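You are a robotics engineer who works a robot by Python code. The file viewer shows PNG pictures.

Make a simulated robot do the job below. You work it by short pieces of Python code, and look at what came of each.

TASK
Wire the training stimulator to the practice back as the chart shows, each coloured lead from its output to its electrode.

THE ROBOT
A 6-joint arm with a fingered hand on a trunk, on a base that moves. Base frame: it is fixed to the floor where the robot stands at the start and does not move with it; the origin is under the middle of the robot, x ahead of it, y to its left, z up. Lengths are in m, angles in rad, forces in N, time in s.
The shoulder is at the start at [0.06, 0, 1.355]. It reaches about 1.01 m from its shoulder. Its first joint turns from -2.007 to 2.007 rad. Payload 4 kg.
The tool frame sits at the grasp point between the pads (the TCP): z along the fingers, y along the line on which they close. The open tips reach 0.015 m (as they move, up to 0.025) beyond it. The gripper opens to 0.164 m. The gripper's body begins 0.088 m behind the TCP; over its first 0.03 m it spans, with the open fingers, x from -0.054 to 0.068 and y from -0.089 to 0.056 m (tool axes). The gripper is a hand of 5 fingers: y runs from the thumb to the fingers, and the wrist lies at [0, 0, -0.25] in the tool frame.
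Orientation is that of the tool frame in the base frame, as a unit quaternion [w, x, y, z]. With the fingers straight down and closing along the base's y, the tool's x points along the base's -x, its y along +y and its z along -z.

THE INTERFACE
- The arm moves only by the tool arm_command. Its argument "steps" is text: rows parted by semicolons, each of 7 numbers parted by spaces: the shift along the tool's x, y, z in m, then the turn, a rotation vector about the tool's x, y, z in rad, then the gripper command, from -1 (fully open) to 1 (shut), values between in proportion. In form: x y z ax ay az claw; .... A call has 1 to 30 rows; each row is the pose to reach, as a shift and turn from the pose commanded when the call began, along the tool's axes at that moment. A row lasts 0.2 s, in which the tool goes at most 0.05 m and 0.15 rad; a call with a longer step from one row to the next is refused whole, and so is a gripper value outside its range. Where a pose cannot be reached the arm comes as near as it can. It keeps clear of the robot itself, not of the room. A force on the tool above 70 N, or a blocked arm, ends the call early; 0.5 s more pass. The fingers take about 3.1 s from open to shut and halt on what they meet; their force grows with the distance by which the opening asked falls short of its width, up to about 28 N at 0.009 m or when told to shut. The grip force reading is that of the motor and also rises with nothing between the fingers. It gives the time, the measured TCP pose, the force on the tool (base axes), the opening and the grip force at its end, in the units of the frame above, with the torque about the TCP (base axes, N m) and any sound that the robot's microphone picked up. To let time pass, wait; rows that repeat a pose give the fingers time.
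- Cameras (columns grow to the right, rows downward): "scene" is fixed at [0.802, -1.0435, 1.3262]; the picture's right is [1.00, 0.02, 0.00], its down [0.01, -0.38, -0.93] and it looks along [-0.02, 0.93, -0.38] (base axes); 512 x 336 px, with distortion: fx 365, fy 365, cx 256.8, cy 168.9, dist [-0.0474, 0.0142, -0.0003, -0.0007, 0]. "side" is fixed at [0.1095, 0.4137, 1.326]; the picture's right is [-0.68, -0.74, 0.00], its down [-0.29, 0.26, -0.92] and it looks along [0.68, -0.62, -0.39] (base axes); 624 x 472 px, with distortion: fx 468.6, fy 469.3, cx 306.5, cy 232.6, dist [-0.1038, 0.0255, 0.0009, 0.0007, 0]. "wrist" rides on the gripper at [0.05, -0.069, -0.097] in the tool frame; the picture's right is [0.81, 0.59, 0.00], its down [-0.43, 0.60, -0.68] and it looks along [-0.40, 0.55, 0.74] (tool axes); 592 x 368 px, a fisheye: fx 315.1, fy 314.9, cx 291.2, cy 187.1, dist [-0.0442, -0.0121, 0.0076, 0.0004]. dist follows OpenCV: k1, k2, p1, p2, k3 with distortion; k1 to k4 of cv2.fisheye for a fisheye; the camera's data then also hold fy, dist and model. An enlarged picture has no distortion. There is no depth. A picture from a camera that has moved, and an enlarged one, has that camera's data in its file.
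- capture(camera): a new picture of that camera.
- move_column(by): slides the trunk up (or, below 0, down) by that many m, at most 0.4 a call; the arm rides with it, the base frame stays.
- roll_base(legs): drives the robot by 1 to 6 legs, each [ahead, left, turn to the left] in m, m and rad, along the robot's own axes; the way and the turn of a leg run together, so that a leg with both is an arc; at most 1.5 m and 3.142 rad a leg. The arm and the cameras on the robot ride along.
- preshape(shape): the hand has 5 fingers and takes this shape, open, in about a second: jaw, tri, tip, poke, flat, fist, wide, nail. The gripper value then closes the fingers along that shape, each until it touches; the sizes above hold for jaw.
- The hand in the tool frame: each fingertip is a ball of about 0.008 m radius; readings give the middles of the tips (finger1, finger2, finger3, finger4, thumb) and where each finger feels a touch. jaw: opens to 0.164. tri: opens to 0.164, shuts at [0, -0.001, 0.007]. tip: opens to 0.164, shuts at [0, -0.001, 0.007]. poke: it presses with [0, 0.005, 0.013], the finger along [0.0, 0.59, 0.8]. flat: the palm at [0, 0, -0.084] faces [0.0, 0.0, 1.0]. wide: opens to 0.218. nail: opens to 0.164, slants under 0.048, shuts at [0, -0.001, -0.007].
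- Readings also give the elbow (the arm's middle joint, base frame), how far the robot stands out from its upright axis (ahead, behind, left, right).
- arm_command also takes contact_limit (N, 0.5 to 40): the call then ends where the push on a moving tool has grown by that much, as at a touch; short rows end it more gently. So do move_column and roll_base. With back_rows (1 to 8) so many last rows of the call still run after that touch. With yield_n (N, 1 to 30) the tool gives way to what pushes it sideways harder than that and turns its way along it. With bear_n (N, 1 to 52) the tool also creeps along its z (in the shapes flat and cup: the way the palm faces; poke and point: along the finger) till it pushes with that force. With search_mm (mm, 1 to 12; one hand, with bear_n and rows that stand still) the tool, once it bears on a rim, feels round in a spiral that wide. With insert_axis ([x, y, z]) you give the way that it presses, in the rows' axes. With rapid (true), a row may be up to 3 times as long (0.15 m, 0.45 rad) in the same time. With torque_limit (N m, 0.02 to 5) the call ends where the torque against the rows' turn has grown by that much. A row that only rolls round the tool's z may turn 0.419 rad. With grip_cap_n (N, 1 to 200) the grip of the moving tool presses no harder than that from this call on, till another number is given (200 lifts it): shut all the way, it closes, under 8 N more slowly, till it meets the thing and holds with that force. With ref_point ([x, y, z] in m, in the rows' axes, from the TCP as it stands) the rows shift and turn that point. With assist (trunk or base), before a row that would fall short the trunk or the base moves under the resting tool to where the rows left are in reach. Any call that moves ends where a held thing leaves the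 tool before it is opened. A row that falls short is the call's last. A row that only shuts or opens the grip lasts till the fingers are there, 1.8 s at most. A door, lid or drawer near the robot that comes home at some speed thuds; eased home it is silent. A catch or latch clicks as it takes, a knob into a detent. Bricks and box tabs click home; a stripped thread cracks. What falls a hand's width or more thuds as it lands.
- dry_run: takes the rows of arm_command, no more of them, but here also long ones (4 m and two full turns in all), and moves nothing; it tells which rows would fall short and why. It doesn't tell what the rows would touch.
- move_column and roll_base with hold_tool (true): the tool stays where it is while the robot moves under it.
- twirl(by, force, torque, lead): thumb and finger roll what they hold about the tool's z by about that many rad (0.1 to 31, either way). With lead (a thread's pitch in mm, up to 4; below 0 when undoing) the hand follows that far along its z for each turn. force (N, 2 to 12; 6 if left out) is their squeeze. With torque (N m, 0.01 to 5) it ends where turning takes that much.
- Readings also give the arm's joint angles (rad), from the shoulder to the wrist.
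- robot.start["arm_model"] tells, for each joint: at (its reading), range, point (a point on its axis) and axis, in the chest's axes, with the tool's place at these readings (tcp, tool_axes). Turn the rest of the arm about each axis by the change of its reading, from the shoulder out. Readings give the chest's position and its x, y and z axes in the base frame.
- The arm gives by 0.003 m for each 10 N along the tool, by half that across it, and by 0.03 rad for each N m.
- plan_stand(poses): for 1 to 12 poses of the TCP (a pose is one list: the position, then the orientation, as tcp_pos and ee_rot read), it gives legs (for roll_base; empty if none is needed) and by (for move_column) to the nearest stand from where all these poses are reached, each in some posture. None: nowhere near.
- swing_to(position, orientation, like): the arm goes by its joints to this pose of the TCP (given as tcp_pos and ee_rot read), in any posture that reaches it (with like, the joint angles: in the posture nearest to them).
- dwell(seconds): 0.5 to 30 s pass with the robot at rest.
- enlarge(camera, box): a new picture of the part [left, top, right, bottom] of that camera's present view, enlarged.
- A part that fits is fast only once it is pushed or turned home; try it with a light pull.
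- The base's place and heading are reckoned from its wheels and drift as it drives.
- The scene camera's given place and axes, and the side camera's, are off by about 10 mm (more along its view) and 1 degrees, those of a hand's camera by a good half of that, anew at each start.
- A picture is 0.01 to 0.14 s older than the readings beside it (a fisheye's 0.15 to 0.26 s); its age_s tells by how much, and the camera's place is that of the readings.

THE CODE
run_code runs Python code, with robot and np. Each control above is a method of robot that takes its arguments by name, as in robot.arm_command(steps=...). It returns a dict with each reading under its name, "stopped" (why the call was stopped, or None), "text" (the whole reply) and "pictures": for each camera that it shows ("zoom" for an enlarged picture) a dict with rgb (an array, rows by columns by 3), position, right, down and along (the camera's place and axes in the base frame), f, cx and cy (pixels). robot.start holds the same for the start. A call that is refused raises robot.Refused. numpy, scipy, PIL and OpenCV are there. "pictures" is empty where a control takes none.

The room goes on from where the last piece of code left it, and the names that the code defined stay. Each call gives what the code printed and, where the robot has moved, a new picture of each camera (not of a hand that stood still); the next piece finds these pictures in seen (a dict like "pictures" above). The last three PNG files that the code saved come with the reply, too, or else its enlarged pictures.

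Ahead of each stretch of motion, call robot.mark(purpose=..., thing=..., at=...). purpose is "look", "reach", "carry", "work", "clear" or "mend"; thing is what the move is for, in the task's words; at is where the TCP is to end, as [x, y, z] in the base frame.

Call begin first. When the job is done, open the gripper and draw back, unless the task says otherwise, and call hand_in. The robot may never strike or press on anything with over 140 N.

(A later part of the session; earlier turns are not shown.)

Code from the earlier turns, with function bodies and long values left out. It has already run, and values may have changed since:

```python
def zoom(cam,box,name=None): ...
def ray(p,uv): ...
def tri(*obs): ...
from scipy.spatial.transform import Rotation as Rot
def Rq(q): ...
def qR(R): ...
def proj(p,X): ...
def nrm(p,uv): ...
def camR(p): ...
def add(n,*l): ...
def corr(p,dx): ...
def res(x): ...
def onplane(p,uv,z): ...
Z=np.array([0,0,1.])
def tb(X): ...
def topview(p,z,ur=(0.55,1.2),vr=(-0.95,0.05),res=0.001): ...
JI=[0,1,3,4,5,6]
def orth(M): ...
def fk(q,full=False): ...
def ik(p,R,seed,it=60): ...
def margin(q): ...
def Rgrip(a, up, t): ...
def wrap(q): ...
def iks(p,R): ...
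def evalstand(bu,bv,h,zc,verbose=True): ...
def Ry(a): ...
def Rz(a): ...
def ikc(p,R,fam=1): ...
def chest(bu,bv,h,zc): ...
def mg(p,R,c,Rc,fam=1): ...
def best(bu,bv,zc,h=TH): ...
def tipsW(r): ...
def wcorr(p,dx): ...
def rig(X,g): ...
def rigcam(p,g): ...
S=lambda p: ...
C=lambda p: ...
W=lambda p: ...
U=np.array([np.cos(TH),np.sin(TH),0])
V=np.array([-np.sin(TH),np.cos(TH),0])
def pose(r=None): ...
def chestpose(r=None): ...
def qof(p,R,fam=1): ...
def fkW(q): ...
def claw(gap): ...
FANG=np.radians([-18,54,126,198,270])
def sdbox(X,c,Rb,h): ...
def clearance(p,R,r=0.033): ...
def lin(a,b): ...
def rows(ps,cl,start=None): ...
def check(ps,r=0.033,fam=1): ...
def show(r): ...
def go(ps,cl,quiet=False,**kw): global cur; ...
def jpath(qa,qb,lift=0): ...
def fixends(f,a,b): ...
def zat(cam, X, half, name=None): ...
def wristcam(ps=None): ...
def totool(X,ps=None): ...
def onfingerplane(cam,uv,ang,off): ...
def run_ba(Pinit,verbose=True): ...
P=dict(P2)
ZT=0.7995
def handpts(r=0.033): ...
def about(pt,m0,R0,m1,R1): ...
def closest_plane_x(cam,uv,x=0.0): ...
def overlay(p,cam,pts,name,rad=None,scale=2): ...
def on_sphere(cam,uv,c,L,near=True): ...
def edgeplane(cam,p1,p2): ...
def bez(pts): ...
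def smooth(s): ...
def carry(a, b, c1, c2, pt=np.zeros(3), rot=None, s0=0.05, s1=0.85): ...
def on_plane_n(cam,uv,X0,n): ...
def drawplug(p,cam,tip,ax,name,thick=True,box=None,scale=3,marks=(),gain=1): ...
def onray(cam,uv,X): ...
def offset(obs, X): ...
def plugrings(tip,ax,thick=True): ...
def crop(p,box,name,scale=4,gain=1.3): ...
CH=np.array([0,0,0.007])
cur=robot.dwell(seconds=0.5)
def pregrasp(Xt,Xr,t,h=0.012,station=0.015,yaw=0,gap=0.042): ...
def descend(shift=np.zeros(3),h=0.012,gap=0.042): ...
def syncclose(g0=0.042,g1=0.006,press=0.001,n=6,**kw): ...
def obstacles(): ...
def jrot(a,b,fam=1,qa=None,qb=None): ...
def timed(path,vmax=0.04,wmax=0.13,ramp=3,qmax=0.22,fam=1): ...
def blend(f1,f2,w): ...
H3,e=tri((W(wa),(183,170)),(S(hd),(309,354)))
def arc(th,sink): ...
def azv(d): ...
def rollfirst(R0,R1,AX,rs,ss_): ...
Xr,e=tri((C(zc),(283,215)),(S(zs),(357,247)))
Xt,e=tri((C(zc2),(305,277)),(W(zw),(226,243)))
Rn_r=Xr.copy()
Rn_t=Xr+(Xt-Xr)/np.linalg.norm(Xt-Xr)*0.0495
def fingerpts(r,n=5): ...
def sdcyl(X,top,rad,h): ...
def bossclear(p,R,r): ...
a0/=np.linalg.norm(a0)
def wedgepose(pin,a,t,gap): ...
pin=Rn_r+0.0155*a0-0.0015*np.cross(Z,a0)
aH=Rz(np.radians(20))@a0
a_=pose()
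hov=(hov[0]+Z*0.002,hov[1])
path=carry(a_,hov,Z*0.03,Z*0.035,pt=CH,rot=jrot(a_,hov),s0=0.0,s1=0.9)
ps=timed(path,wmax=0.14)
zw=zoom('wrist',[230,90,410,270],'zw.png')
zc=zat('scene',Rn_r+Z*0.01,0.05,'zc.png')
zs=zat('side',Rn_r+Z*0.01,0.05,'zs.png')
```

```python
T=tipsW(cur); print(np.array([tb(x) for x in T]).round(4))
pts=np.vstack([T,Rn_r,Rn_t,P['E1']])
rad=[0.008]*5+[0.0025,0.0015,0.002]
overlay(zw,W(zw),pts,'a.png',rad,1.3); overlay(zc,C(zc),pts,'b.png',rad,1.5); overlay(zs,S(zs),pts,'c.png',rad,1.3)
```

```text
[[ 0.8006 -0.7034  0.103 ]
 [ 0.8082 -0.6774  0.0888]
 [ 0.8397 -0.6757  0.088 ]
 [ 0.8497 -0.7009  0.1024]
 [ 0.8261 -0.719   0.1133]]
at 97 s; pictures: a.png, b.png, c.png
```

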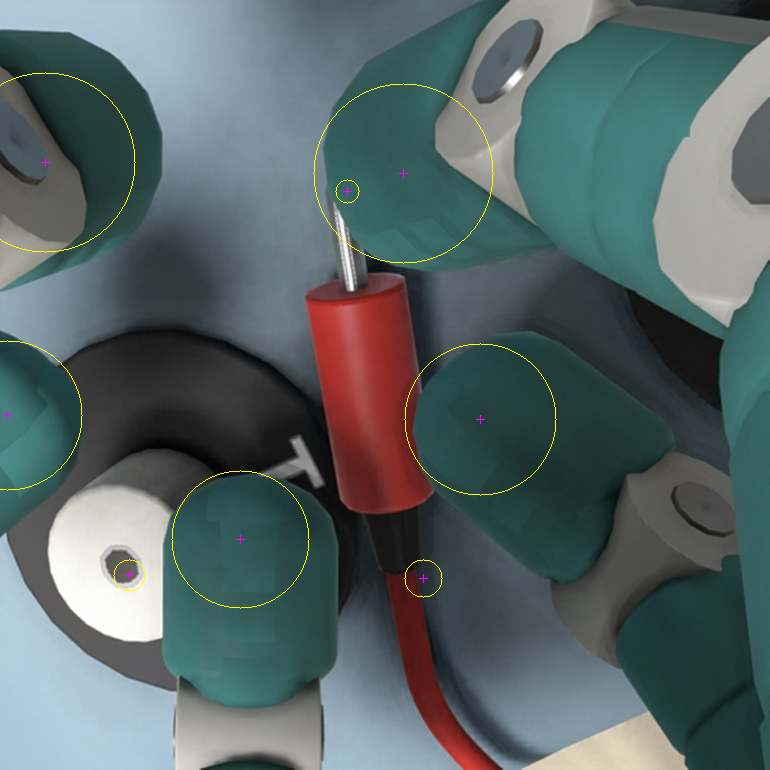

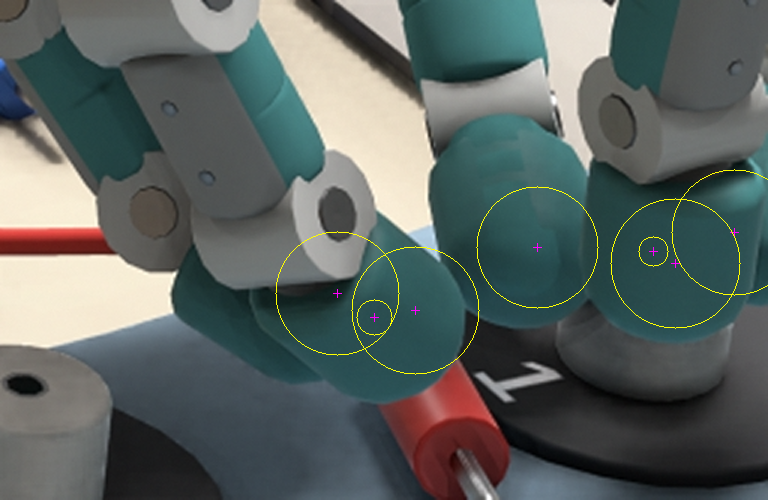

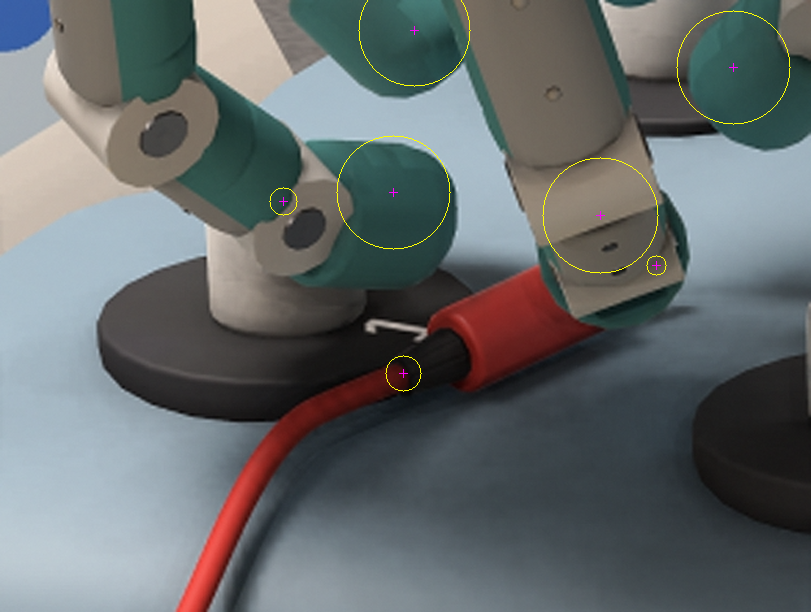

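```python
print(hov[0]-pose()[0], Rot.from_matrix(hov[1].T@pose()[1]).as_rotvec())
for n,w,s in (('relief end',(308,438),(314,292)),('body rear',(298,385),(350,271))):
    X,e=tri((W(zw),w),(S(zs),s)); print(n,tb(X),e)
X,e=tri((W(zw),(273,221)),(C(zc),(304,307))); print('front',tb(X),e)
print('E1 wrist',tb(onplane(W(zw),(92,434),P['E1'][2])))
```

```text
[-0.0023  0.0038  0.0016] [ 0.0048 -0.0015  0.0039]
relief end [ 0.8307 -0.6599  0.0677] [0.0011389105462642553, 0.0011389105462643566]
body rear [ 0.8279 -0.669   0.0688] [0.0007666319296072768, 0.0007666319296072573]
front [ 0.8179 -0.6942  0.0716] [0.0009812670002852229, 0.0009812670002850878]
E1 wrist [ 0.8583 -0.6779  0.0838]
at 97 s; pictures: none, as the robot has not moved
```

```python
p_,R_=pose(); sh=U*0.003+V*0.012
ps=[(p_+sh*0.5,R_),(p_+sh*0.9-Z*0.002,R_),(p_+sh-Z*0.005,R_),(p_+sh-Z*0.008,R_)]+[(p_+sh-Z*d,R_) for d in (0.010,0.0115,0.013,0.0145,0.016)]
r=go(ps,claw(0.038),contact_limit=2.0)
print(np.array([tb(x) for x in tipsW(cur)]).round(4))
zw=zoom('wrist',[230,90,410,270],'zw.png')
zc=zat('scene',Rn_r+Z*0.005,0.05,'zc.png')
zs=zat('side',Rn_r+Z*0.005,0.05,'zs.png')
```

```text
time: 99.0
tcp_pos: [1.0179, -0.3263, 0.8922]
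ee_rot: [0.057, -0.201, 0.944, -0.255]
ft_force: [0.0, 0.2, 0.7]
wrist_torque: [-0.03, -0.01, -0.01]
finger_gap: 0.0389
grip_force: 0.1
shape: jaw
fingertips: [[0.0245, -0.0079, 0.0065], [0.0158, 0.0214, 0.0059], [-0.0165, 0.0213, 0.0062], [-0.0251, -0.0083, 0.0064], [-0.0003, -0.0275, 0.0061]]
touch: [-, -, [-0.0108, 0.0235, 0.0153], -, -]
joint angles: [-0.148, 1.178, 0.0, 1.497, -1.082, 0.578, -0.887]
elbow: [0.7477, -0.2441, 1.456]
joints allow a turn about the tool's z of: [3.84, -2.094]
trunk travel left (down, up): [-0.883, 0.107]
robot x, y, heading: [0.3492, -0.2908, -0.01]
stands out: [0.727, 0.328, 0.308, 0.308]
chest position: [0.3526, -0.2909, 1.3545]
chest axes: [[1.0, -0.0073, -0.0021], [0.0073, 1.0, -0.0011], [0.0021, 0.0011, 1.0]]
stopped in row 9: the force on the tool changed by as much as was asked; the commanded pose now lies on the row's line, as far along as the tool got
[[ 0.8027 -0.6888  0.0909]
 [ 0.8103 -0.6628  0.0767]
 [ 0.8426 -0.6616  0.0767]
 [ 0.8523 -0.6868  0.0915]
 [ 0.8282 -0.7044  0.1013]]
at 99 s; pictures: scene, wrist, side, zw.png, zc.png, zs.png
```

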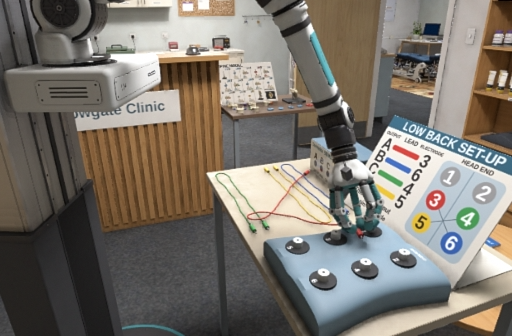

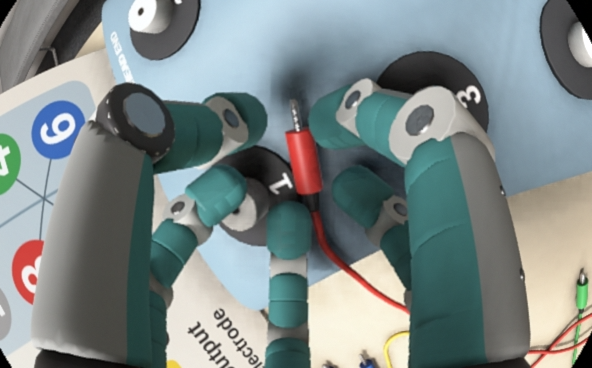

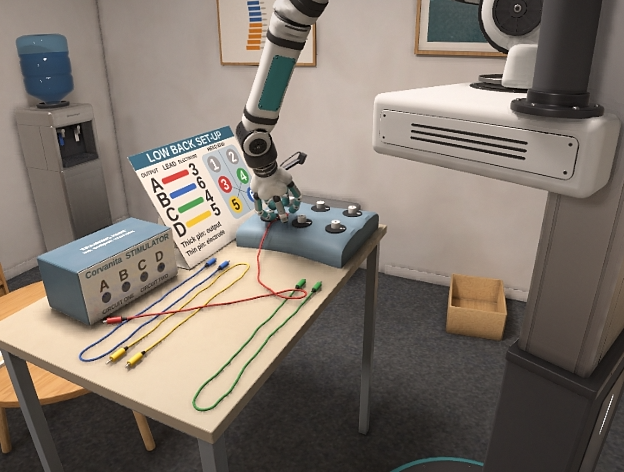

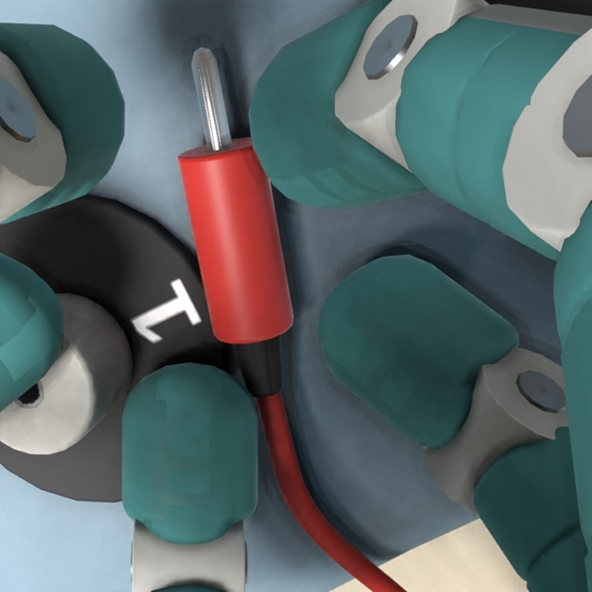

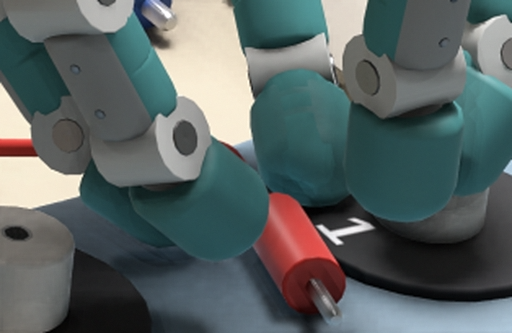

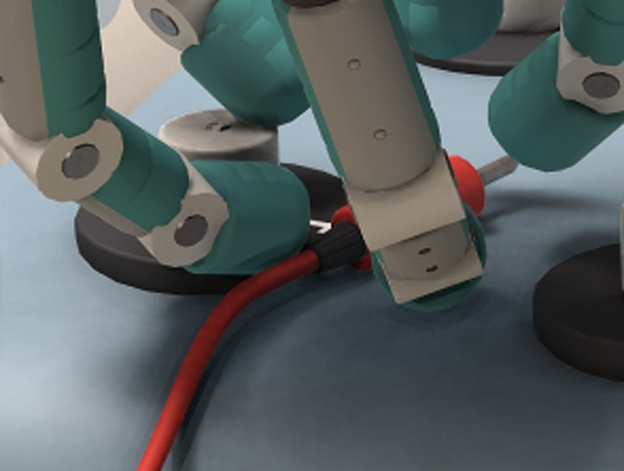

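```python
p_,R_=pose()
W_=[(-0.003,0,0.0008),(-0.007,-0.0005,0.0003),(-0.010,-0.001,-0.0015),(-0.0125,-0.002,-0.0028),(-0.0135,-0.003,-0.0032)]
r=go([(p_+U*u+V*v+Z*z,R_) for u,v,z in W_],claw(0.038),contact_limit=2.5)
print(np.array([tb(x) for x in tipsW(cur)]).round(4))
zw=zoom('wrist',[230,90,410,270],'zw.png')
zc=zat('scene',Rn_r+Z*0.005-U*0.01,0.05,'zc.png')
zs=zat('side',Rn_r+Z*0.005-U*0.01,0.05,'zs.png')
```

```text
time: 100.7
tcp_pos: [1.0076, -0.3317, 0.8897]
ee_rot: [0.058, -0.201, 0.945, -0.253]
ft_force: [-0.5, 0.0, 0.9]
wrist_torque: [0.03, -0.03, -0.01]
finger_gap: 0.0388
grip_force: 0.0
shape: jaw
fingertips: [[0.0245, -0.0079, 0.0065], [0.0158, 0.0214, 0.0059], [-0.0156, 0.0213, 0.0058], [-0.0251, -0.0083, 0.0064], [-0.0003, -0.0275, 0.0061]]
touch: [-, -, [-0.0132, 0.0211, 0.0108], -, -]
joint angles: [-0.141, 1.171, 0.0, 1.532, -1.122, 0.562, -0.846]
elbow: [0.7463, -0.2439, 1.4516]
joints allow a turn about the tool's z of: [3.84, -2.094]
trunk travel left (down, up): [-0.883, 0.107]
robot x, y, heading: [0.3492, -0.2908, -0.01]
stands out: [0.718, 0.328, 0.308, 0.308]
chest position: [0.3525, -0.2907, 1.3545]
chest axes: [[1.0, -0.0073, -0.002], [0.0073, 1.0, -0.0012], [0.0021, 0.0012, 1.0]]
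stopped in row 5: the force on the tool changed by as much as was asked; the commanded pose now lies on the row's line, as far along as the tool got
[[ 0.7912 -0.69    0.0883]
 [ 0.7988 -0.664   0.0742]
 [ 0.8302 -0.6626  0.0746]
 [ 0.8407 -0.6881  0.089 ]
 [ 0.8166 -0.7056  0.0987]]
at 101 s; pictures: scene, wrist, side, zw.png, zc.png, zs.png
```

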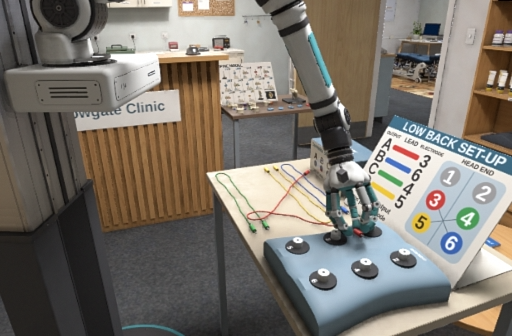

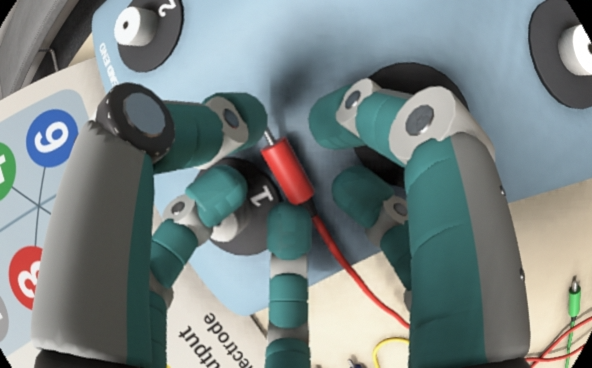

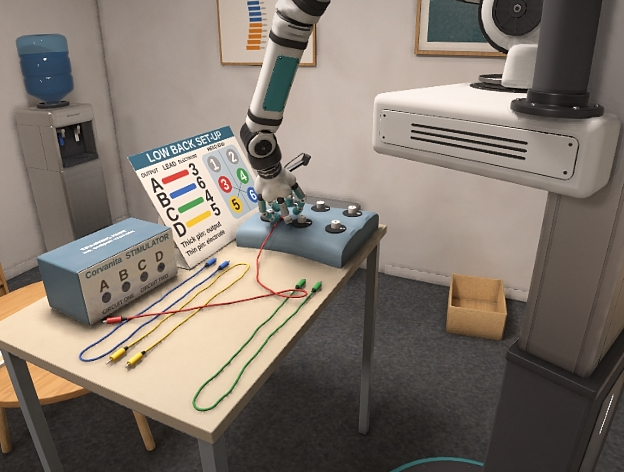

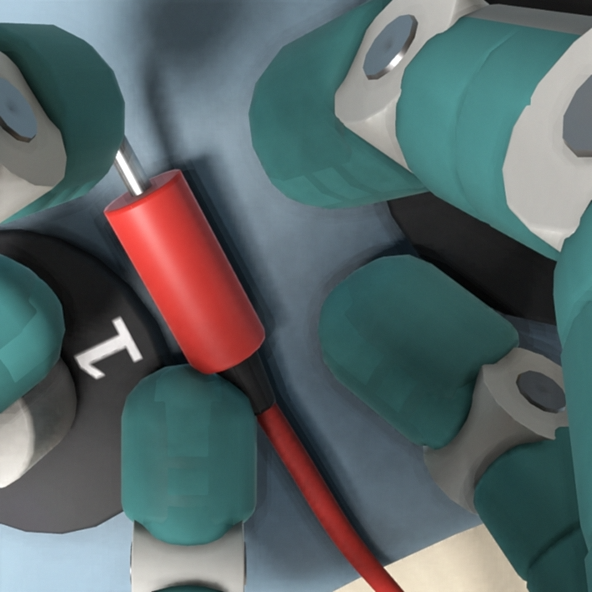

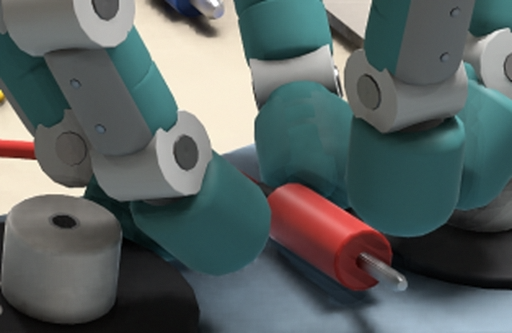

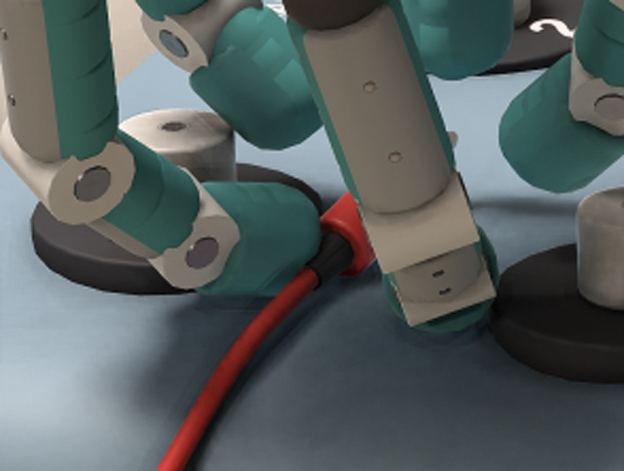

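```python
Xr_,e=tri((W(zw),(266,408)),(S(zs),(317,272))); print('relief end',tb(Xr_),e)
Xf_,e=tri((W(zw),(141,190)),(C(zc),(364,260))); print('front',tb(Xf_),e)
h=0.0690
Xr_=onplane(W(zw),(266,408),ZT+h); Xf_=onplane(W(zw),(141,190),ZT+h+0.001)
print(tb(Xr_),tb(Xf_),np.linalg.norm(Xf_-Xr_))
T=tipsW(cur); print('mid',tb((T[1]+T[2])/2))
```

```text
relief end [ 0.8196 -0.6582  0.068 ] [0.00047795865759841274, 0.00047795865759850175]
front [ 0.8185 -0.6952  0.0745] [4.9556807695754535e-05, 4.9556807695710835e-05]
[ 0.8197 -0.6582  0.069 ] [ 0.8205 -0.6954  0.07  ] 0.037162591238188936
mid [ 0.8145 -0.6633  0.0744]
at 101 s; pictures: none, as the robot has not moved
```

```python
p_,R_=pose()
W_=[(0.003,-0.0005,0.0015),(0.005,-0.004,0.002),(0.005,-0.009,0.002),(0.004,-0.0115,0.0012)]
ps=[(p_+U*u+V*v+Z*z,R_) for u,v,z in W_]; cl=[claw(0.038)]*4
pe=ps[-1][0]
for g,du in ((0.034,-0.001),(0.030,-0.002),(0.026,-0.003),(0.022,-0.0035),(0.022,-0.0035),(0.022,-0.0035)):
    ps.append((pe+R_[:,1]*0.809*(0.038-max(g,0.025))/2+U*du-Z*0.0007*min(1,(0.038-g)/0.008),R_)); cl.append(claw(g))
r=go(ps,cl,grip_cap_n=6,contact_limit=6)
print(np.array([tb(x) for x in tipsW(cur)]).round(4))
zw=zoom('wrist',[230,90,410,270],'zw.png')
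zc=zat('scene',Rn_r+Z*0.005-U*0.01-V*0.02,0.045,'zc.png')
zs=zat('side',Rn_r+Z*0.005-U*0.01-V*0.015,0.045,'zs.png')
```

```text
time: 108.2
tcp_pos: [1.0111, -0.3407, 0.8877]
ee_rot: [0.057, -0.201, 0.944, -0.256]
ft_force: [0.2, -0.6, 0.5]
mean force: [-0.05, -0.03, 0.12]
wrist_torque: [0.02, -0.02, 0.0]
finger_gap: 0.0338
grip_force: 6.0
shape: jaw
fingertips: [[0.0155, -0.005, 0.0023], [0.0118, 0.0143, 0.004], [-0.011, 0.0146, 0.0023], [-0.0157, -0.0042, 0.0032], [0.0003, -0.0201, 0.0044]]
touch: [-, [0.0063, 0.0143, 0.0113], [-0.0064, 0.0142, 0.0117], -, -]
joint angles: [-0.126, 1.178, 0.0, 1.518, -1.124, 0.56, -0.86]
elbow: [0.7477, -0.2498, 1.4544]
joints allow a turn about the tool's z of: [3.84, -2.094]
trunk travel left (down, up): [-0.883, 0.107]
robot x, y, heading: [0.3492, -0.2908, -0.01]
stands out: [0.717, 0.328, 0.308, 0.308]
chest position: [0.3526, -0.2909, 1.3545]
chest axes: [[1.0, -0.0073, -0.0021], [0.0073, 1.0, -0.0011], [0.0021, 0.0011, 1.0]]
[[ 0.7999 -0.6946  0.0887]
 [ 0.8029 -0.6787  0.0775]
 [ 0.8256 -0.6766  0.0789]
 [ 0.831  -0.693   0.0876]
 [ 0.8157 -0.708   0.0946]]
at 109 s; pictures: scene, wrist, side, zw.png, zc.png, zs.png
```

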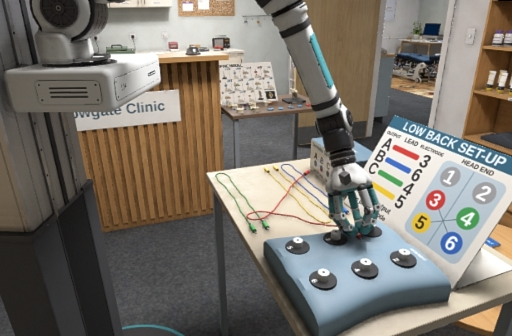

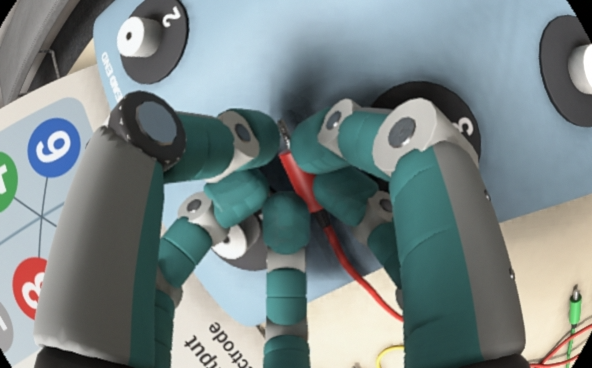

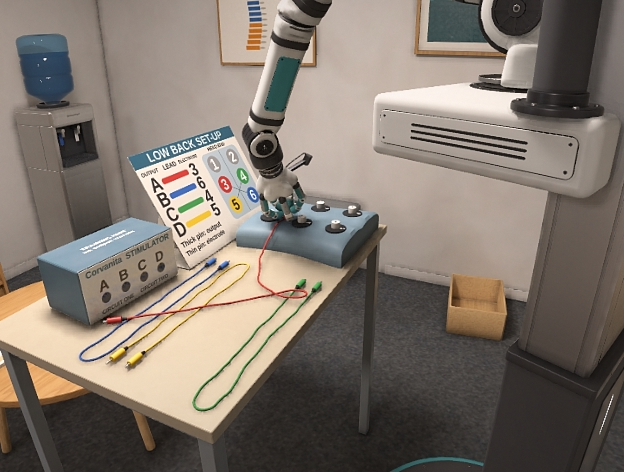

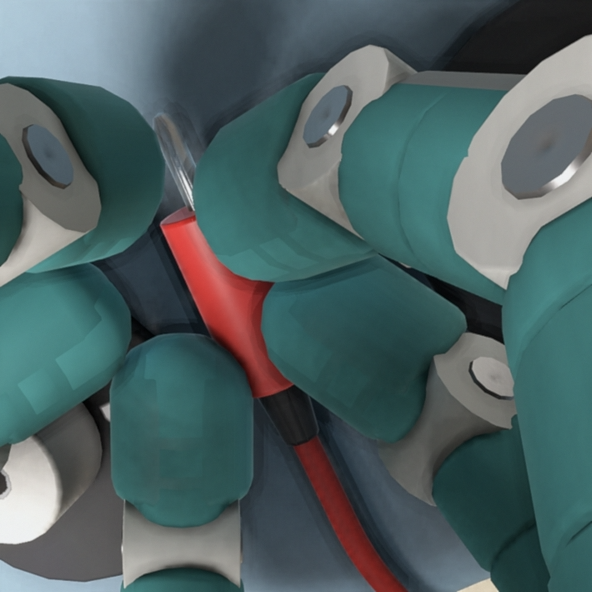

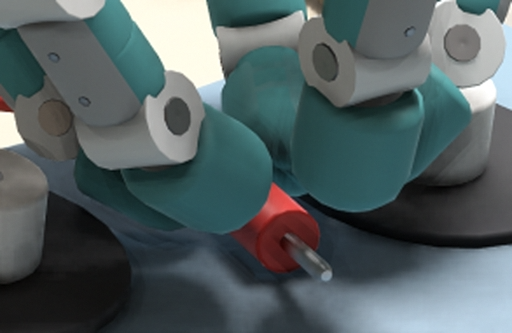

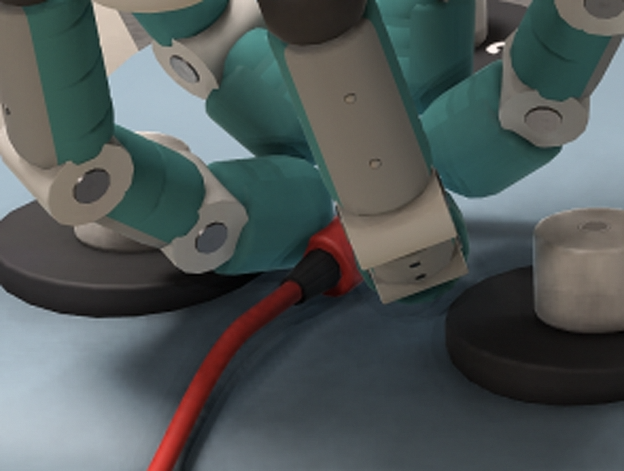

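```python
p_,R_=pose()
r=go([(p_-Z*d-U*0.002*min(1,d/0.003),R_) for d in np.arange(0.0015,0.0121,0.0015)],claw(0.022),contact_limit=9)
print(np.array([tb(x) for x in tipsW(cur)]).round(4))
zw=zoom('wrist',[230,90,410,270],'zw.png')
zc=zat('scene',Rn_r+Z*0.005-U*0.01-V*0.02,0.045,'zc.png')
zs=zat('side',Rn_r+Z*0.005-U*0.01-V*0.015,0.045,'zs.png')
```

```text
time: 113.2
tcp_pos: [1.0098, -0.3383, 0.8813]
ee_rot: [0.057, -0.2, 0.945, -0.254]
ft_force: [-1.1, 2.1, 4.9]
wrist_torque: [0.03, 0.03, 0.0]
finger_gap: 0.028
grip_force: 5.9
shape: jaw
fingertips: [[0.0125, -0.005, 0.0027], [0.0109, 0.0105, 0.0027], [-0.0111, 0.0092, 0.0015], [-0.0129, -0.0052, 0.0027], [0.0, -0.0163, 0.004]]
touch: [-, [0.0068, 0.0097, 0.0058], [-0.0074, 0.0093, 0.0052], -, -]
joint angles: [-0.129, 1.192, 0.0, 1.513, -1.131, 0.557, -0.848]
elbow: [0.7478, -0.2504, 1.4489]
joints allow a turn about the tool's z of: [3.84, -2.094]
trunk travel left (down, up): [-0.883, 0.107]
robot x, y, heading: [0.3492, -0.2908, -0.01]
stands out: [0.712, 0.328, 0.308, 0.308]
chest position: [0.3534, -0.2892, 1.3542]
chest axes: [[1.0, -0.0073, -0.0017], [0.0073, 1.0, -0.0013], [0.0017, 0.0013, 1.0]]
stopped in row 8: the force on the tool changed by as much as was asked; the commanded pose now lies on the row's line, as far along as the tool got
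[[ 0.8025 -0.692   0.0819]
 [ 0.8036 -0.6785  0.0741]
 [ 0.8256 -0.6781  0.0759]
 [ 0.8279 -0.6911  0.0822]
 [ 0.8154 -0.7018  0.0865]]
at 114 s; pictures: scene, wrist, side, zw.png, zc.png, zs.png
```

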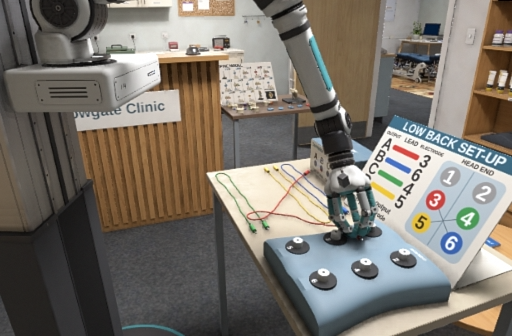

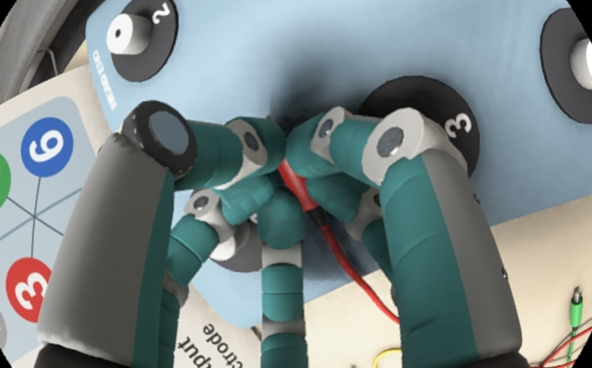

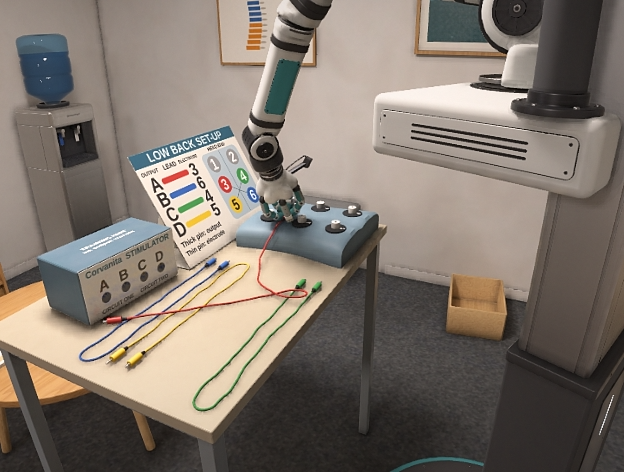

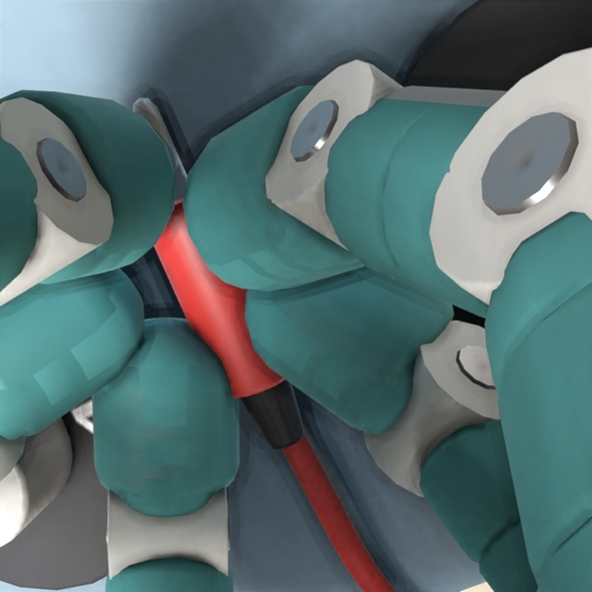

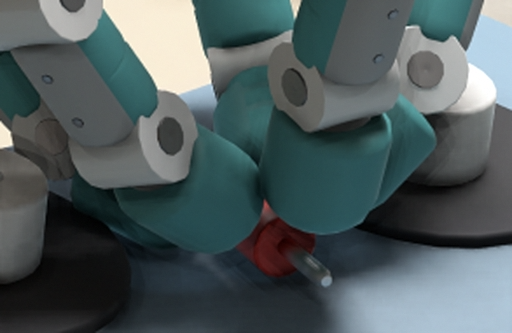

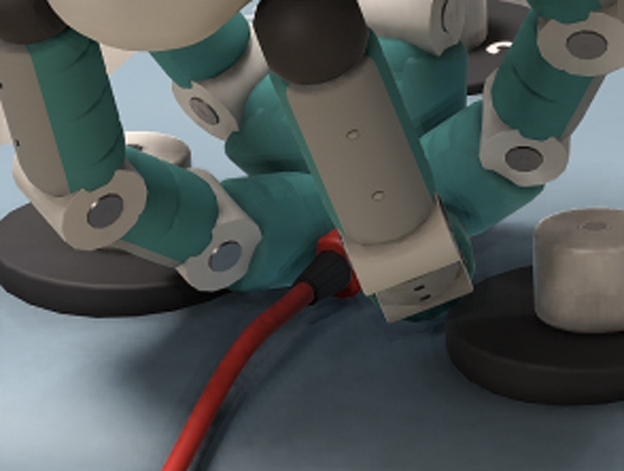

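```python
p_,R_=pose()
r=go([(p_,R_)]*2,claw(0.012),grip_cap_n=10)
print(np.array([tb(x) for x in tipsW(cur)]).round(4))
zw=zoom('wrist',[230,90,410,270],'zw.png')
zc=zat('scene',Rn_r+Z*0.005-U*0.01-V*0.02,0.045,'zc.png')
zs=zat('side',Rn_r+Z*0.005-U*0.01-V*0.015,0.045,'zs.png')
```

```text
time: 116.0
tcp_pos: [1.0087, -0.3386, 0.8821]
ee_rot: [0.057, -0.2, 0.945, -0.254]
ft_force: [-1.2, 2.3, 3.5]
mean force: [-0.8, 1.87, 5.39]
wrist_torque: [0.03, 0.0, -0.02]
finger_gap: 0.0174
grip_force: 8.1
shape: jaw
fingertips: [[0.0105, -0.0039, 0.0034], [0.0111, 0.0084, 0.0052], [-0.0109, 0.0088, 0.0053], [-0.0102, -0.0027, 0.003], [-0.0003, -0.0131, 0.0039]]
touch: [-, [0.0069, 0.0077, 0.0061], [-0.0072, 0.0084, 0.0056], -, -]
joint angles: [-0.127, 1.19, 0.0, 1.517, -1.134, 0.555, -0.845]
elbow: [0.7486, -0.2507, 1.4518]
joints allow a turn about the tool's z of: [3.84, -2.094]
trunk travel left (down, up): [-0.883, 0.107]
robot x, y, heading: [0.3492, -0.2908, -0.01]
stands out: [0.708, 0.328, 0.308, 0.308]
chest position: [0.3534, -0.2891, 1.3542]
chest axes: [[1.0, -0.0072, -0.0016], [0.0072, 1.0, -0.0014], [0.0017, 0.0014, 1.0]]
[[ 0.8034 -0.6912  0.0816]
 [ 0.8024 -0.6815  0.0738]
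 [ 0.8244 -0.6802  0.0737]
 [ 0.824  -0.689   0.0814]
 [ 0.8145 -0.6989  0.0858]]
at 116 s; pictures: scene, wrist, side, zw.png, zc.png, zs.png
```

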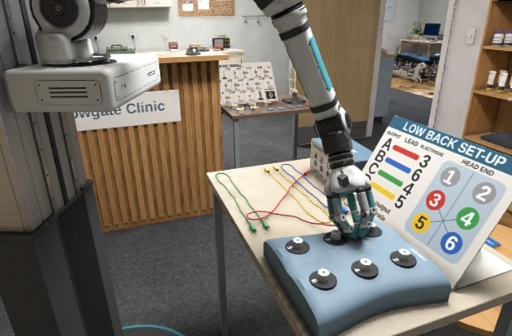

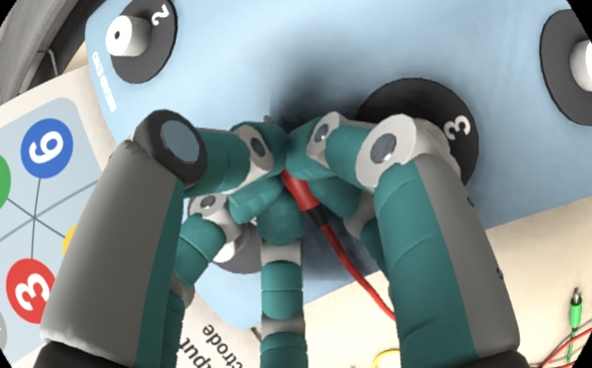

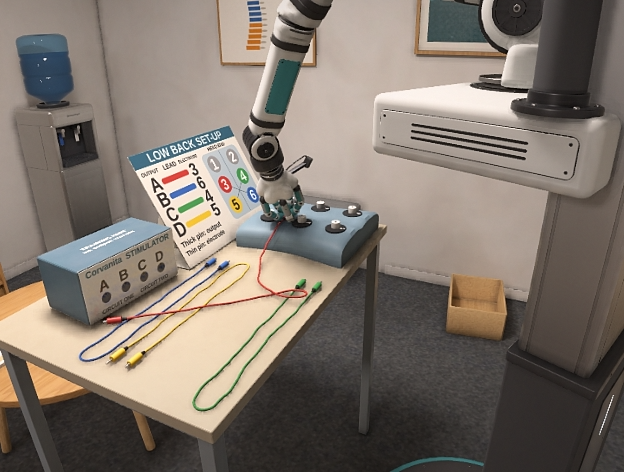

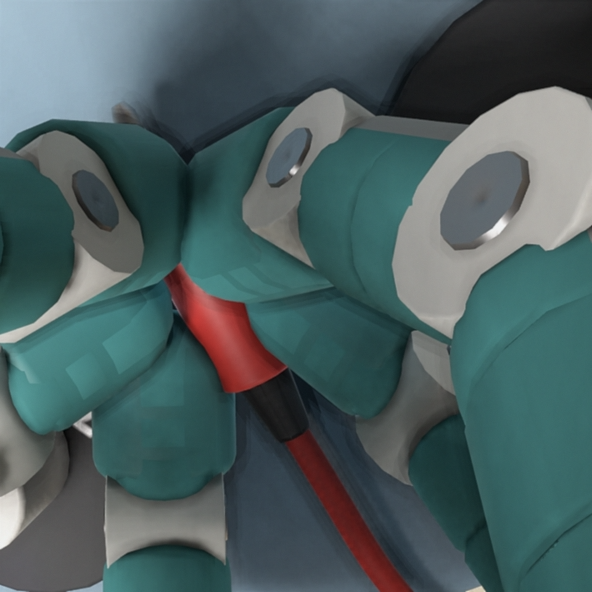

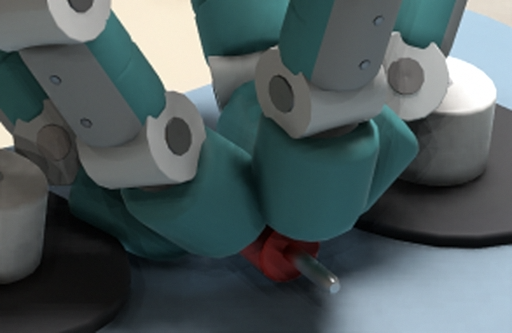

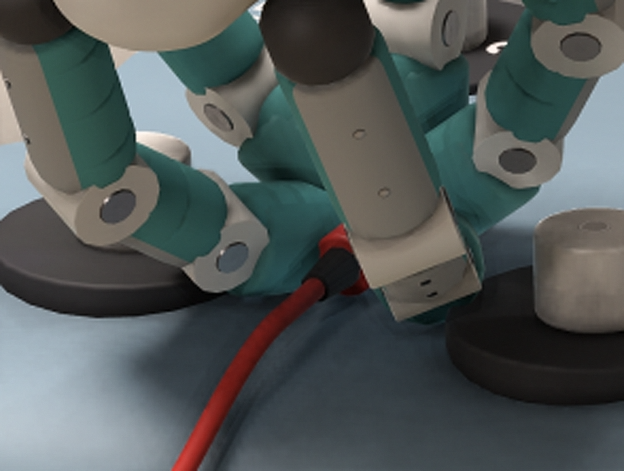

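```python
def inhand(Xt,Xr):
    p,R=pose(); t_=R.T@(Xt-p); r_=R.T@(Xr-p); ax=(t_-r_)/np.linalg.norm(t_-r_); F=np.array(cur['fingertips'])
    print('len',np.linalg.norm(t_-r_).round(4),'TIP',t_.round(4),'AX',ax.round(3),'t',np.degrees(np.arctan2(ax[2],-ax[1])).round(1))
    d=np.cross([1,0,0],ax); d/=np.linalg.norm(d); d=d if d[2]>0 else -d
    for n,f in zip(('f1','f2','f3','f4','th'),F):
        v=f-t_; s=-(v@ax); w=v+s*ax
        print(n,'from tip %.1f  lateral %.1f  above %.1f  dist %.1f'%(1e3*s,1e3*w[0],-1e3*(w@d),1e3*np.linalg.norm(w)))
    return t_,ax
Xr_,e=tri((W(zw),(293,438)),(S(zs),(321,288))); print('relief end',tb(Xr_),e)
Xt_,e=tri((W(zw),(121,108)),(C(zc),(334,286))); print('tip',tb(Xt_),e)
inhand(Xt_,Xr_)
```

```text
relief end [ 0.8135 -0.6628  0.069 ] [0.0015024041684681213, 0.0015024041684677323]
tip [ 0.8127 -0.7128  0.0724] [0.0006576610569315388, 0.0006576610569313478]
len 0.0501 TIP [ 0.0022 -0.0183  0.0224] AX [ 0.058 -0.895  0.442] t 26.3
f1 from tip 20.8  lateral 9.5  above 10.7  dist 14.3
f2 from tip 31.0  lateral 10.7  above 3.6  dist 11.3
f3 from tip 32.6  lateral -11.2  above 3.4  dist 11.7
f4 from tip 23.2  lateral -11.1  above 10.5  dist 15.3
th from tip 13.0  lateral -1.8  above 14.3  dist 14.4
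at 116 s; pictures: none, as the robot has not moved
```

```python
p_,R_=pose()
robot.mark(purpose='carry',thing='red lead, thin pin to electrode 3',at=list(map(float,H3+Z*0.02-V*0.02)))
r=go([(p_+Z*d-U*0.004*(d/0.034)**2,R_) for d in (0.003,0.008,0.015,0.023,0.030,0.034)],claw(0.012))
Xm=pose()[0]+pose()[1]@np.array([0,0,0.012])
zw=zoom('wrist',[230,90,410,270],'zw.png')
zc=zat('scene',Xm,0.045,'zc.png')
zs=zat('side',Xm,0.045,'zs.png')
```

```text
time: 117.7
tcp_pos: [1.006, -0.3402, 0.914]
ee_rot: [0.057, -0.201, 0.944, -0.255]
ft_force: [0.1, 0.1, -0.3]
wrist_torque: [-0.03, 0.0, 0.01]
finger_gap: 0.0149
grip_force: 5.7
shape: jaw
fingertips: [[0.0081, -0.003, 0.0043], [0.0111, 0.0084, 0.0052], [-0.0113, 0.0091, 0.0061], [-0.008, -0.0021, 0.0029], [-0.0001, -0.0113, 0.004]]
touch: [-, [0.0068, 0.007, 0.0058], [-0.0072, 0.007, 0.006], -, -]
joint angles: [-0.127, 1.105, 0.0, 1.587, -1.114, 0.564, -0.871]
elbow: [0.7413, -0.2554, 1.4795]
joints allow a turn about the tool's z of: [3.84, -2.094]
trunk travel left (down, up): [-0.883, 0.107]
robot x, y, heading: [0.3492, -0.2908, -0.01]
stands out: [0.703, 0.328, 0.308, 0.308]
chest position: [0.3534, -0.2893, 1.3546]
chest axes: [[1.0, -0.0073, -0.0021], [0.0073, 1.0, -0.0011], [0.0021, 0.0011, 1.0]]
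at 118 s; pictures: scene, wrist, side, zw.png, zc.png, zs.png
```

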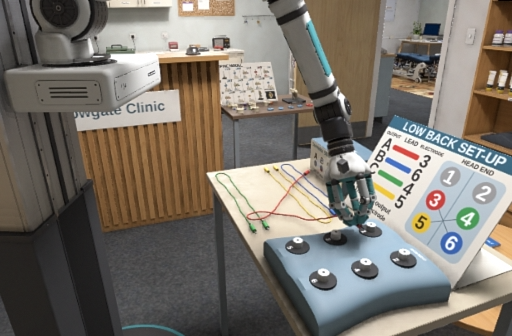

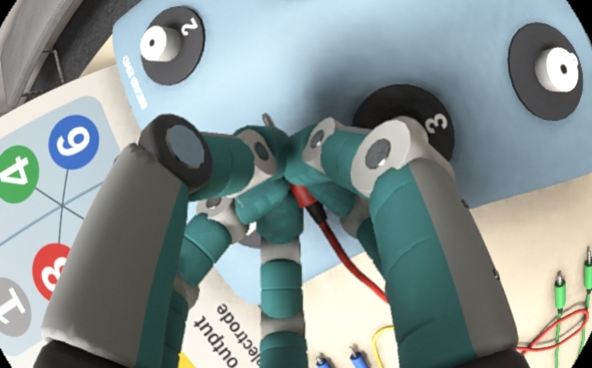

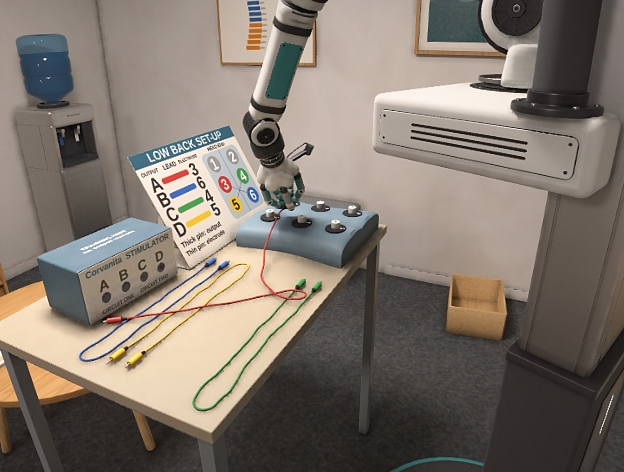

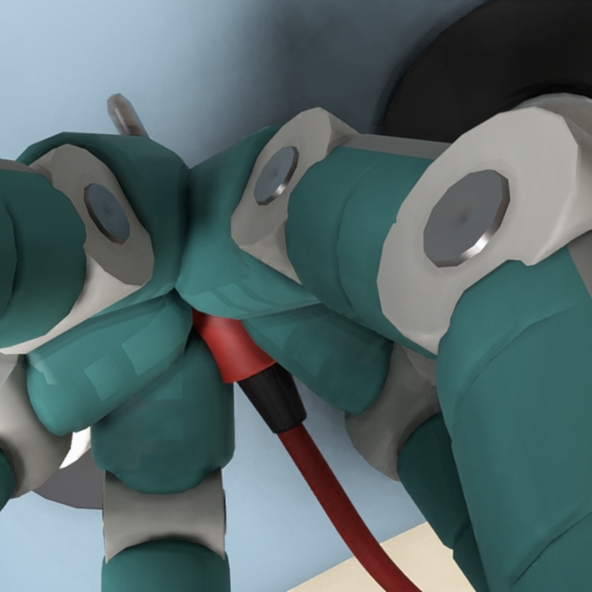

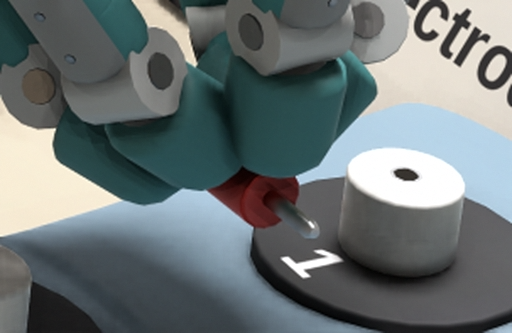

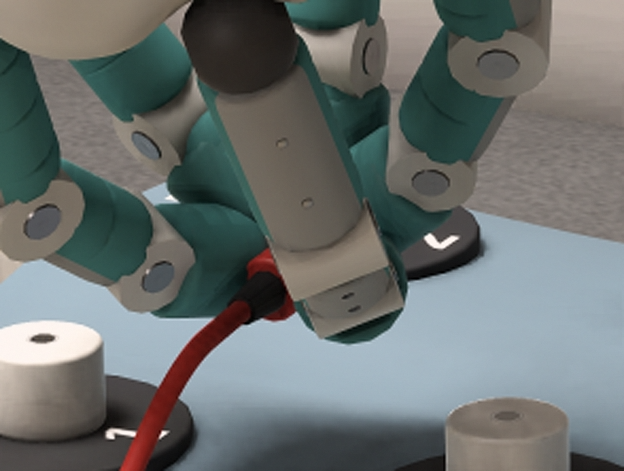

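```python
Xr_,e=tri((W(zw),(291,425)),(S(zs),(243,308))); print('relief end',tb(Xr_),e)
Xt_,e=tri((W(zw),(116,97)),(C(zc),(313,231))); print('tip',tb(Xt_),e)
TIP,AXT=inhand(Xt_,Xr_)
def hullclear(p,R,r=0.014):
    H=np.vstack([fingerpts(r),handpts(r)[25:]]); X=p+H[:,:3]@R.T
    o={'E%d'%k:float((sdcyl(X,P['E%d'%k],0.011,0.018)-H[:,3]).min()) for k in range(1,7)}
    o.update({'D%d'%k:float((sdcyl(X,P['E%d'%k]-0.018*Z,0.0255,0.005)-H[:,3]).min()) for k in range(1,7)})
    ob=obstacles()
    for k in ('back','table','chart','stim'): o[k]=float((sdbox(X,*ob[k])-H[:,3]).min())
    return {k:round(v,4) for k,v in o.items() if v<0.015}
for az in (230,250,270,290):
  for th in (28,40,50):
    R=Rgrip(-Z,azv(az),np.radians(th)); pinch=H3+Z*(0.032-0.004); p=pinch-R@np.array([0,0.0105,0.0085])
    q=qof(p,R); print(az,th,q[JI].round(2),margin(q).min().round(2),hullclear(p,R))
```

```text
relief end [ 0.8094 -0.6634  0.101 ] [0.00027322729381913533, 0.0002732272938189038]
tip [ 0.8085 -0.714   0.1041] [0.00022140767026861263, 0.000221407670268384]
len 0.0507 TIP [ 0.0034 -0.0187  0.023 ] AX [ 0.063 -0.89   0.451] t 26.9
f1 from tip 22.1  lateral 6.1  above 9.6  dist 11.4
f2 from tip 31.7  lateral 9.7  above 3.6  dist 10.4
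f3 from tip 33.3  lateral -12.6  above 2.5  dist 12.9
f4 from tip 24.6  lateral -9.8  above 10.4  dist 14.4
th from tip 15.4  lateral -2.5  above 13.6  dist 13.8
230 28 [ 0.53  1.39  1.35  1.18  1.2  -2.72] 0.21 {'E3': 0.0002, 'D3': 0.0106, 'D6': 0.0136, 'back': 0.0022}
230 40 [ 0.47  1.26  1.48  1.12  1.   -2.66] 0.34 {'E3': 0.0048}
230 50 [ 0.42  1.17  1.56  1.05  0.83 -2.57] 0.43 {'E3': 0.0091}
250 28 [ 0.48  1.54  0.97  0.89  1.45 -2.6 ] -0.03 {'E3': 0.0002, 'E6': -0.0183, 'D3': 0.0106, 'D6': -0.0003, 'back': 0.0022}
250 40 [ 0.44  1.38  1.17  0.81  1.22 -2.59] 0.19 {'E3': 0.0048, 'E6': 0.0123}
250 50 [ 0.39  1.27  1.31  0.75  1.04 -2.54] 0.37 {'E3': 0.009}
Traceback (most recent call last):
  File "code92", line 14, in <module>
    q=qof(p,R); print(az,th,q[JI].round(2),margin(q).min().round(2),hullclear(p,R))
                            ~^^^^
TypeError: 'NoneType' object is not subscriptable
at 118 s; pictures: none, as the robot has not moved
```

```python
TIP=np.array([0.0022,-0.0187,0.023]); AXT=np.array([0.04,-0.89,0.453]); AXT/=np.linalg.norm(AXT)
def pathclear(ps,r=0.014):
    o={}
    for p,R in ps:
        for k,v in hullclear(p,R,r).items(): o[k]=min(o.get(k,1),v)
    return o
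a_=pose()
for az in (225,232,240):
    R3=Rgrip(-Z,azv(az),np.radians(34)); pre3=(H3+Z*0.008-R3@TIP,R3)
    for nm,rot in (('lin',None),('j',jrot(a_,pre3)),('mix',blend(lambda s:lin(a_,pre3)(s)[1],jrot(a_,pre3),0.5))):
        path=carry(a_,pre3,Z*0.02,Z*0.025,pt=TIP,rot=rot,s0=0.0,s1=0.92)
        ps=timed(path,wmax=0.1,qmax=0.2); qs=np.array([qof(*x) for x in ps])
        print(az,nm,len(ps),np.abs(qs[:,5]).min().round(2),np.array([margin(q) for q in qs]).min().round(2),pathclear(ps),[round(float(tb(ps[i][1]@AXT+ZT*Z)[2]),2) for i in range(0,len(ps),4)])
```

```text
225 lin 21 0.36 0.28 {'E3': 0.0128} [0.04, -0.24, -0.5, -0.77, -0.95, -0.99]
225 j 25 0.58 0.12 {'E3': 0.0128} [0.05, -0.09, -0.33, -0.59, -0.82, -0.96, -0.99]
225 mix 22 0.57 0.28 {'E3': 0.0128} [0.04, -0.19, -0.49, -0.75, -0.92, -0.99]
232 lin 21 0.38 0.29 {'E3': 0.0128} [0.04, -0.24, -0.51, -0.78, -0.95, -0.99]
232 j 24 0.58 0.1 {'E3': 0.0128} [0.05, -0.08, -0.33, -0.61, -0.84, -0.97]
232 mix 21 0.57 0.29 {'E3': 0.0128} [0.04, -0.2, -0.51, -0.78, -0.95, -0.99]
240 lin 20 0.41 0.21 {'E3': 0.0128, 'E6': 0.013} [0.03, -0.25, -0.54, -0.81, -0.97]
240 j 24 0.58 0.07 {'E3': 0.0128, 'E6': 0.013} [0.05, -0.07, -0.31, -0.59, -0.83, -0.97]
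240 mix 21 0.57 0.21 {'E3': 0.0128, 'E6': 0.013} [0.04, -0.19, -0.5, -0.77, -0.94, -0.99]
at 118 s; pictures: none, as the robot has not moved
```

```python
R3=Rgrip(-Z,azv(232),np.radians(34)); pre3=(H3+Z*0.009-R3@TIP,R3)
rot=blend(lambda s:lin(a_,pre3)(s)[1],jrot(a_,pre3),0.4)
ps=timed(carry(a_,pre3,Z*0.02,Z*0.025,pt=TIP,rot=rot,s0=0.0,s1=0.92),wmax=0.1,qmax=0.2)
r=go(ps,claw(0.012))
zw=zoom('wrist',[230,70,350,190],'zw.png')
zc=zat('scene',H3+Z*0.012,0.04,'zc.png')
zs=zat('side',H3+Z*0.02,0.05,'zs.png')
```

```text
time: 118.5
tcp_pos: [1.0045, -0.34, 0.9141]
ee_rot: [0.056, -0.197, 0.946, -0.252]
ft_force: [0.6, -0.2, 0.4]
wrist_torque: [0.0, 0.01, -0.01]
finger_gap: 0.0124
grip_force: 0.0
shape: jaw
fingertips: [[0.0129, -0.0047, 0.0069], [0.0113, 0.0128, 0.0076], [-0.0119, 0.0119, 0.0078], [-0.0125, -0.0042, 0.0062], [-0.0001, -0.014, 0.0061]]
touch: [-, [0.0055, 0.0135, 0.0102], [-0.0063, 0.0145, 0.0104], -, -]
joint angles: [-0.126, 1.101, 0.0, 1.588, -1.103, 0.562, -0.873]
elbow: [0.7413, -0.2535, 1.4783]
joints allow a turn about the tool's z of: [3.84, -2.094]
trunk travel left (down, up): [-0.883, 0.107]
robot x, y, heading: [0.3492, -0.2908, -0.01]
stands out: [0.704, 0.328, 0.308, 0.308]
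chest position: [0.3533, -0.2892, 1.3546]
chest axes: [[1.0, -0.0073, -0.0021], [0.0073, 1.0, -0.0012], [0.0021, 0.0012, 1.0]]
stopped in row 2: the held thing left the tool; the commanded pose is now the measured one
at 119 s; pictures: scene, wrist, side, zw.png, zc.png, zs.png
```

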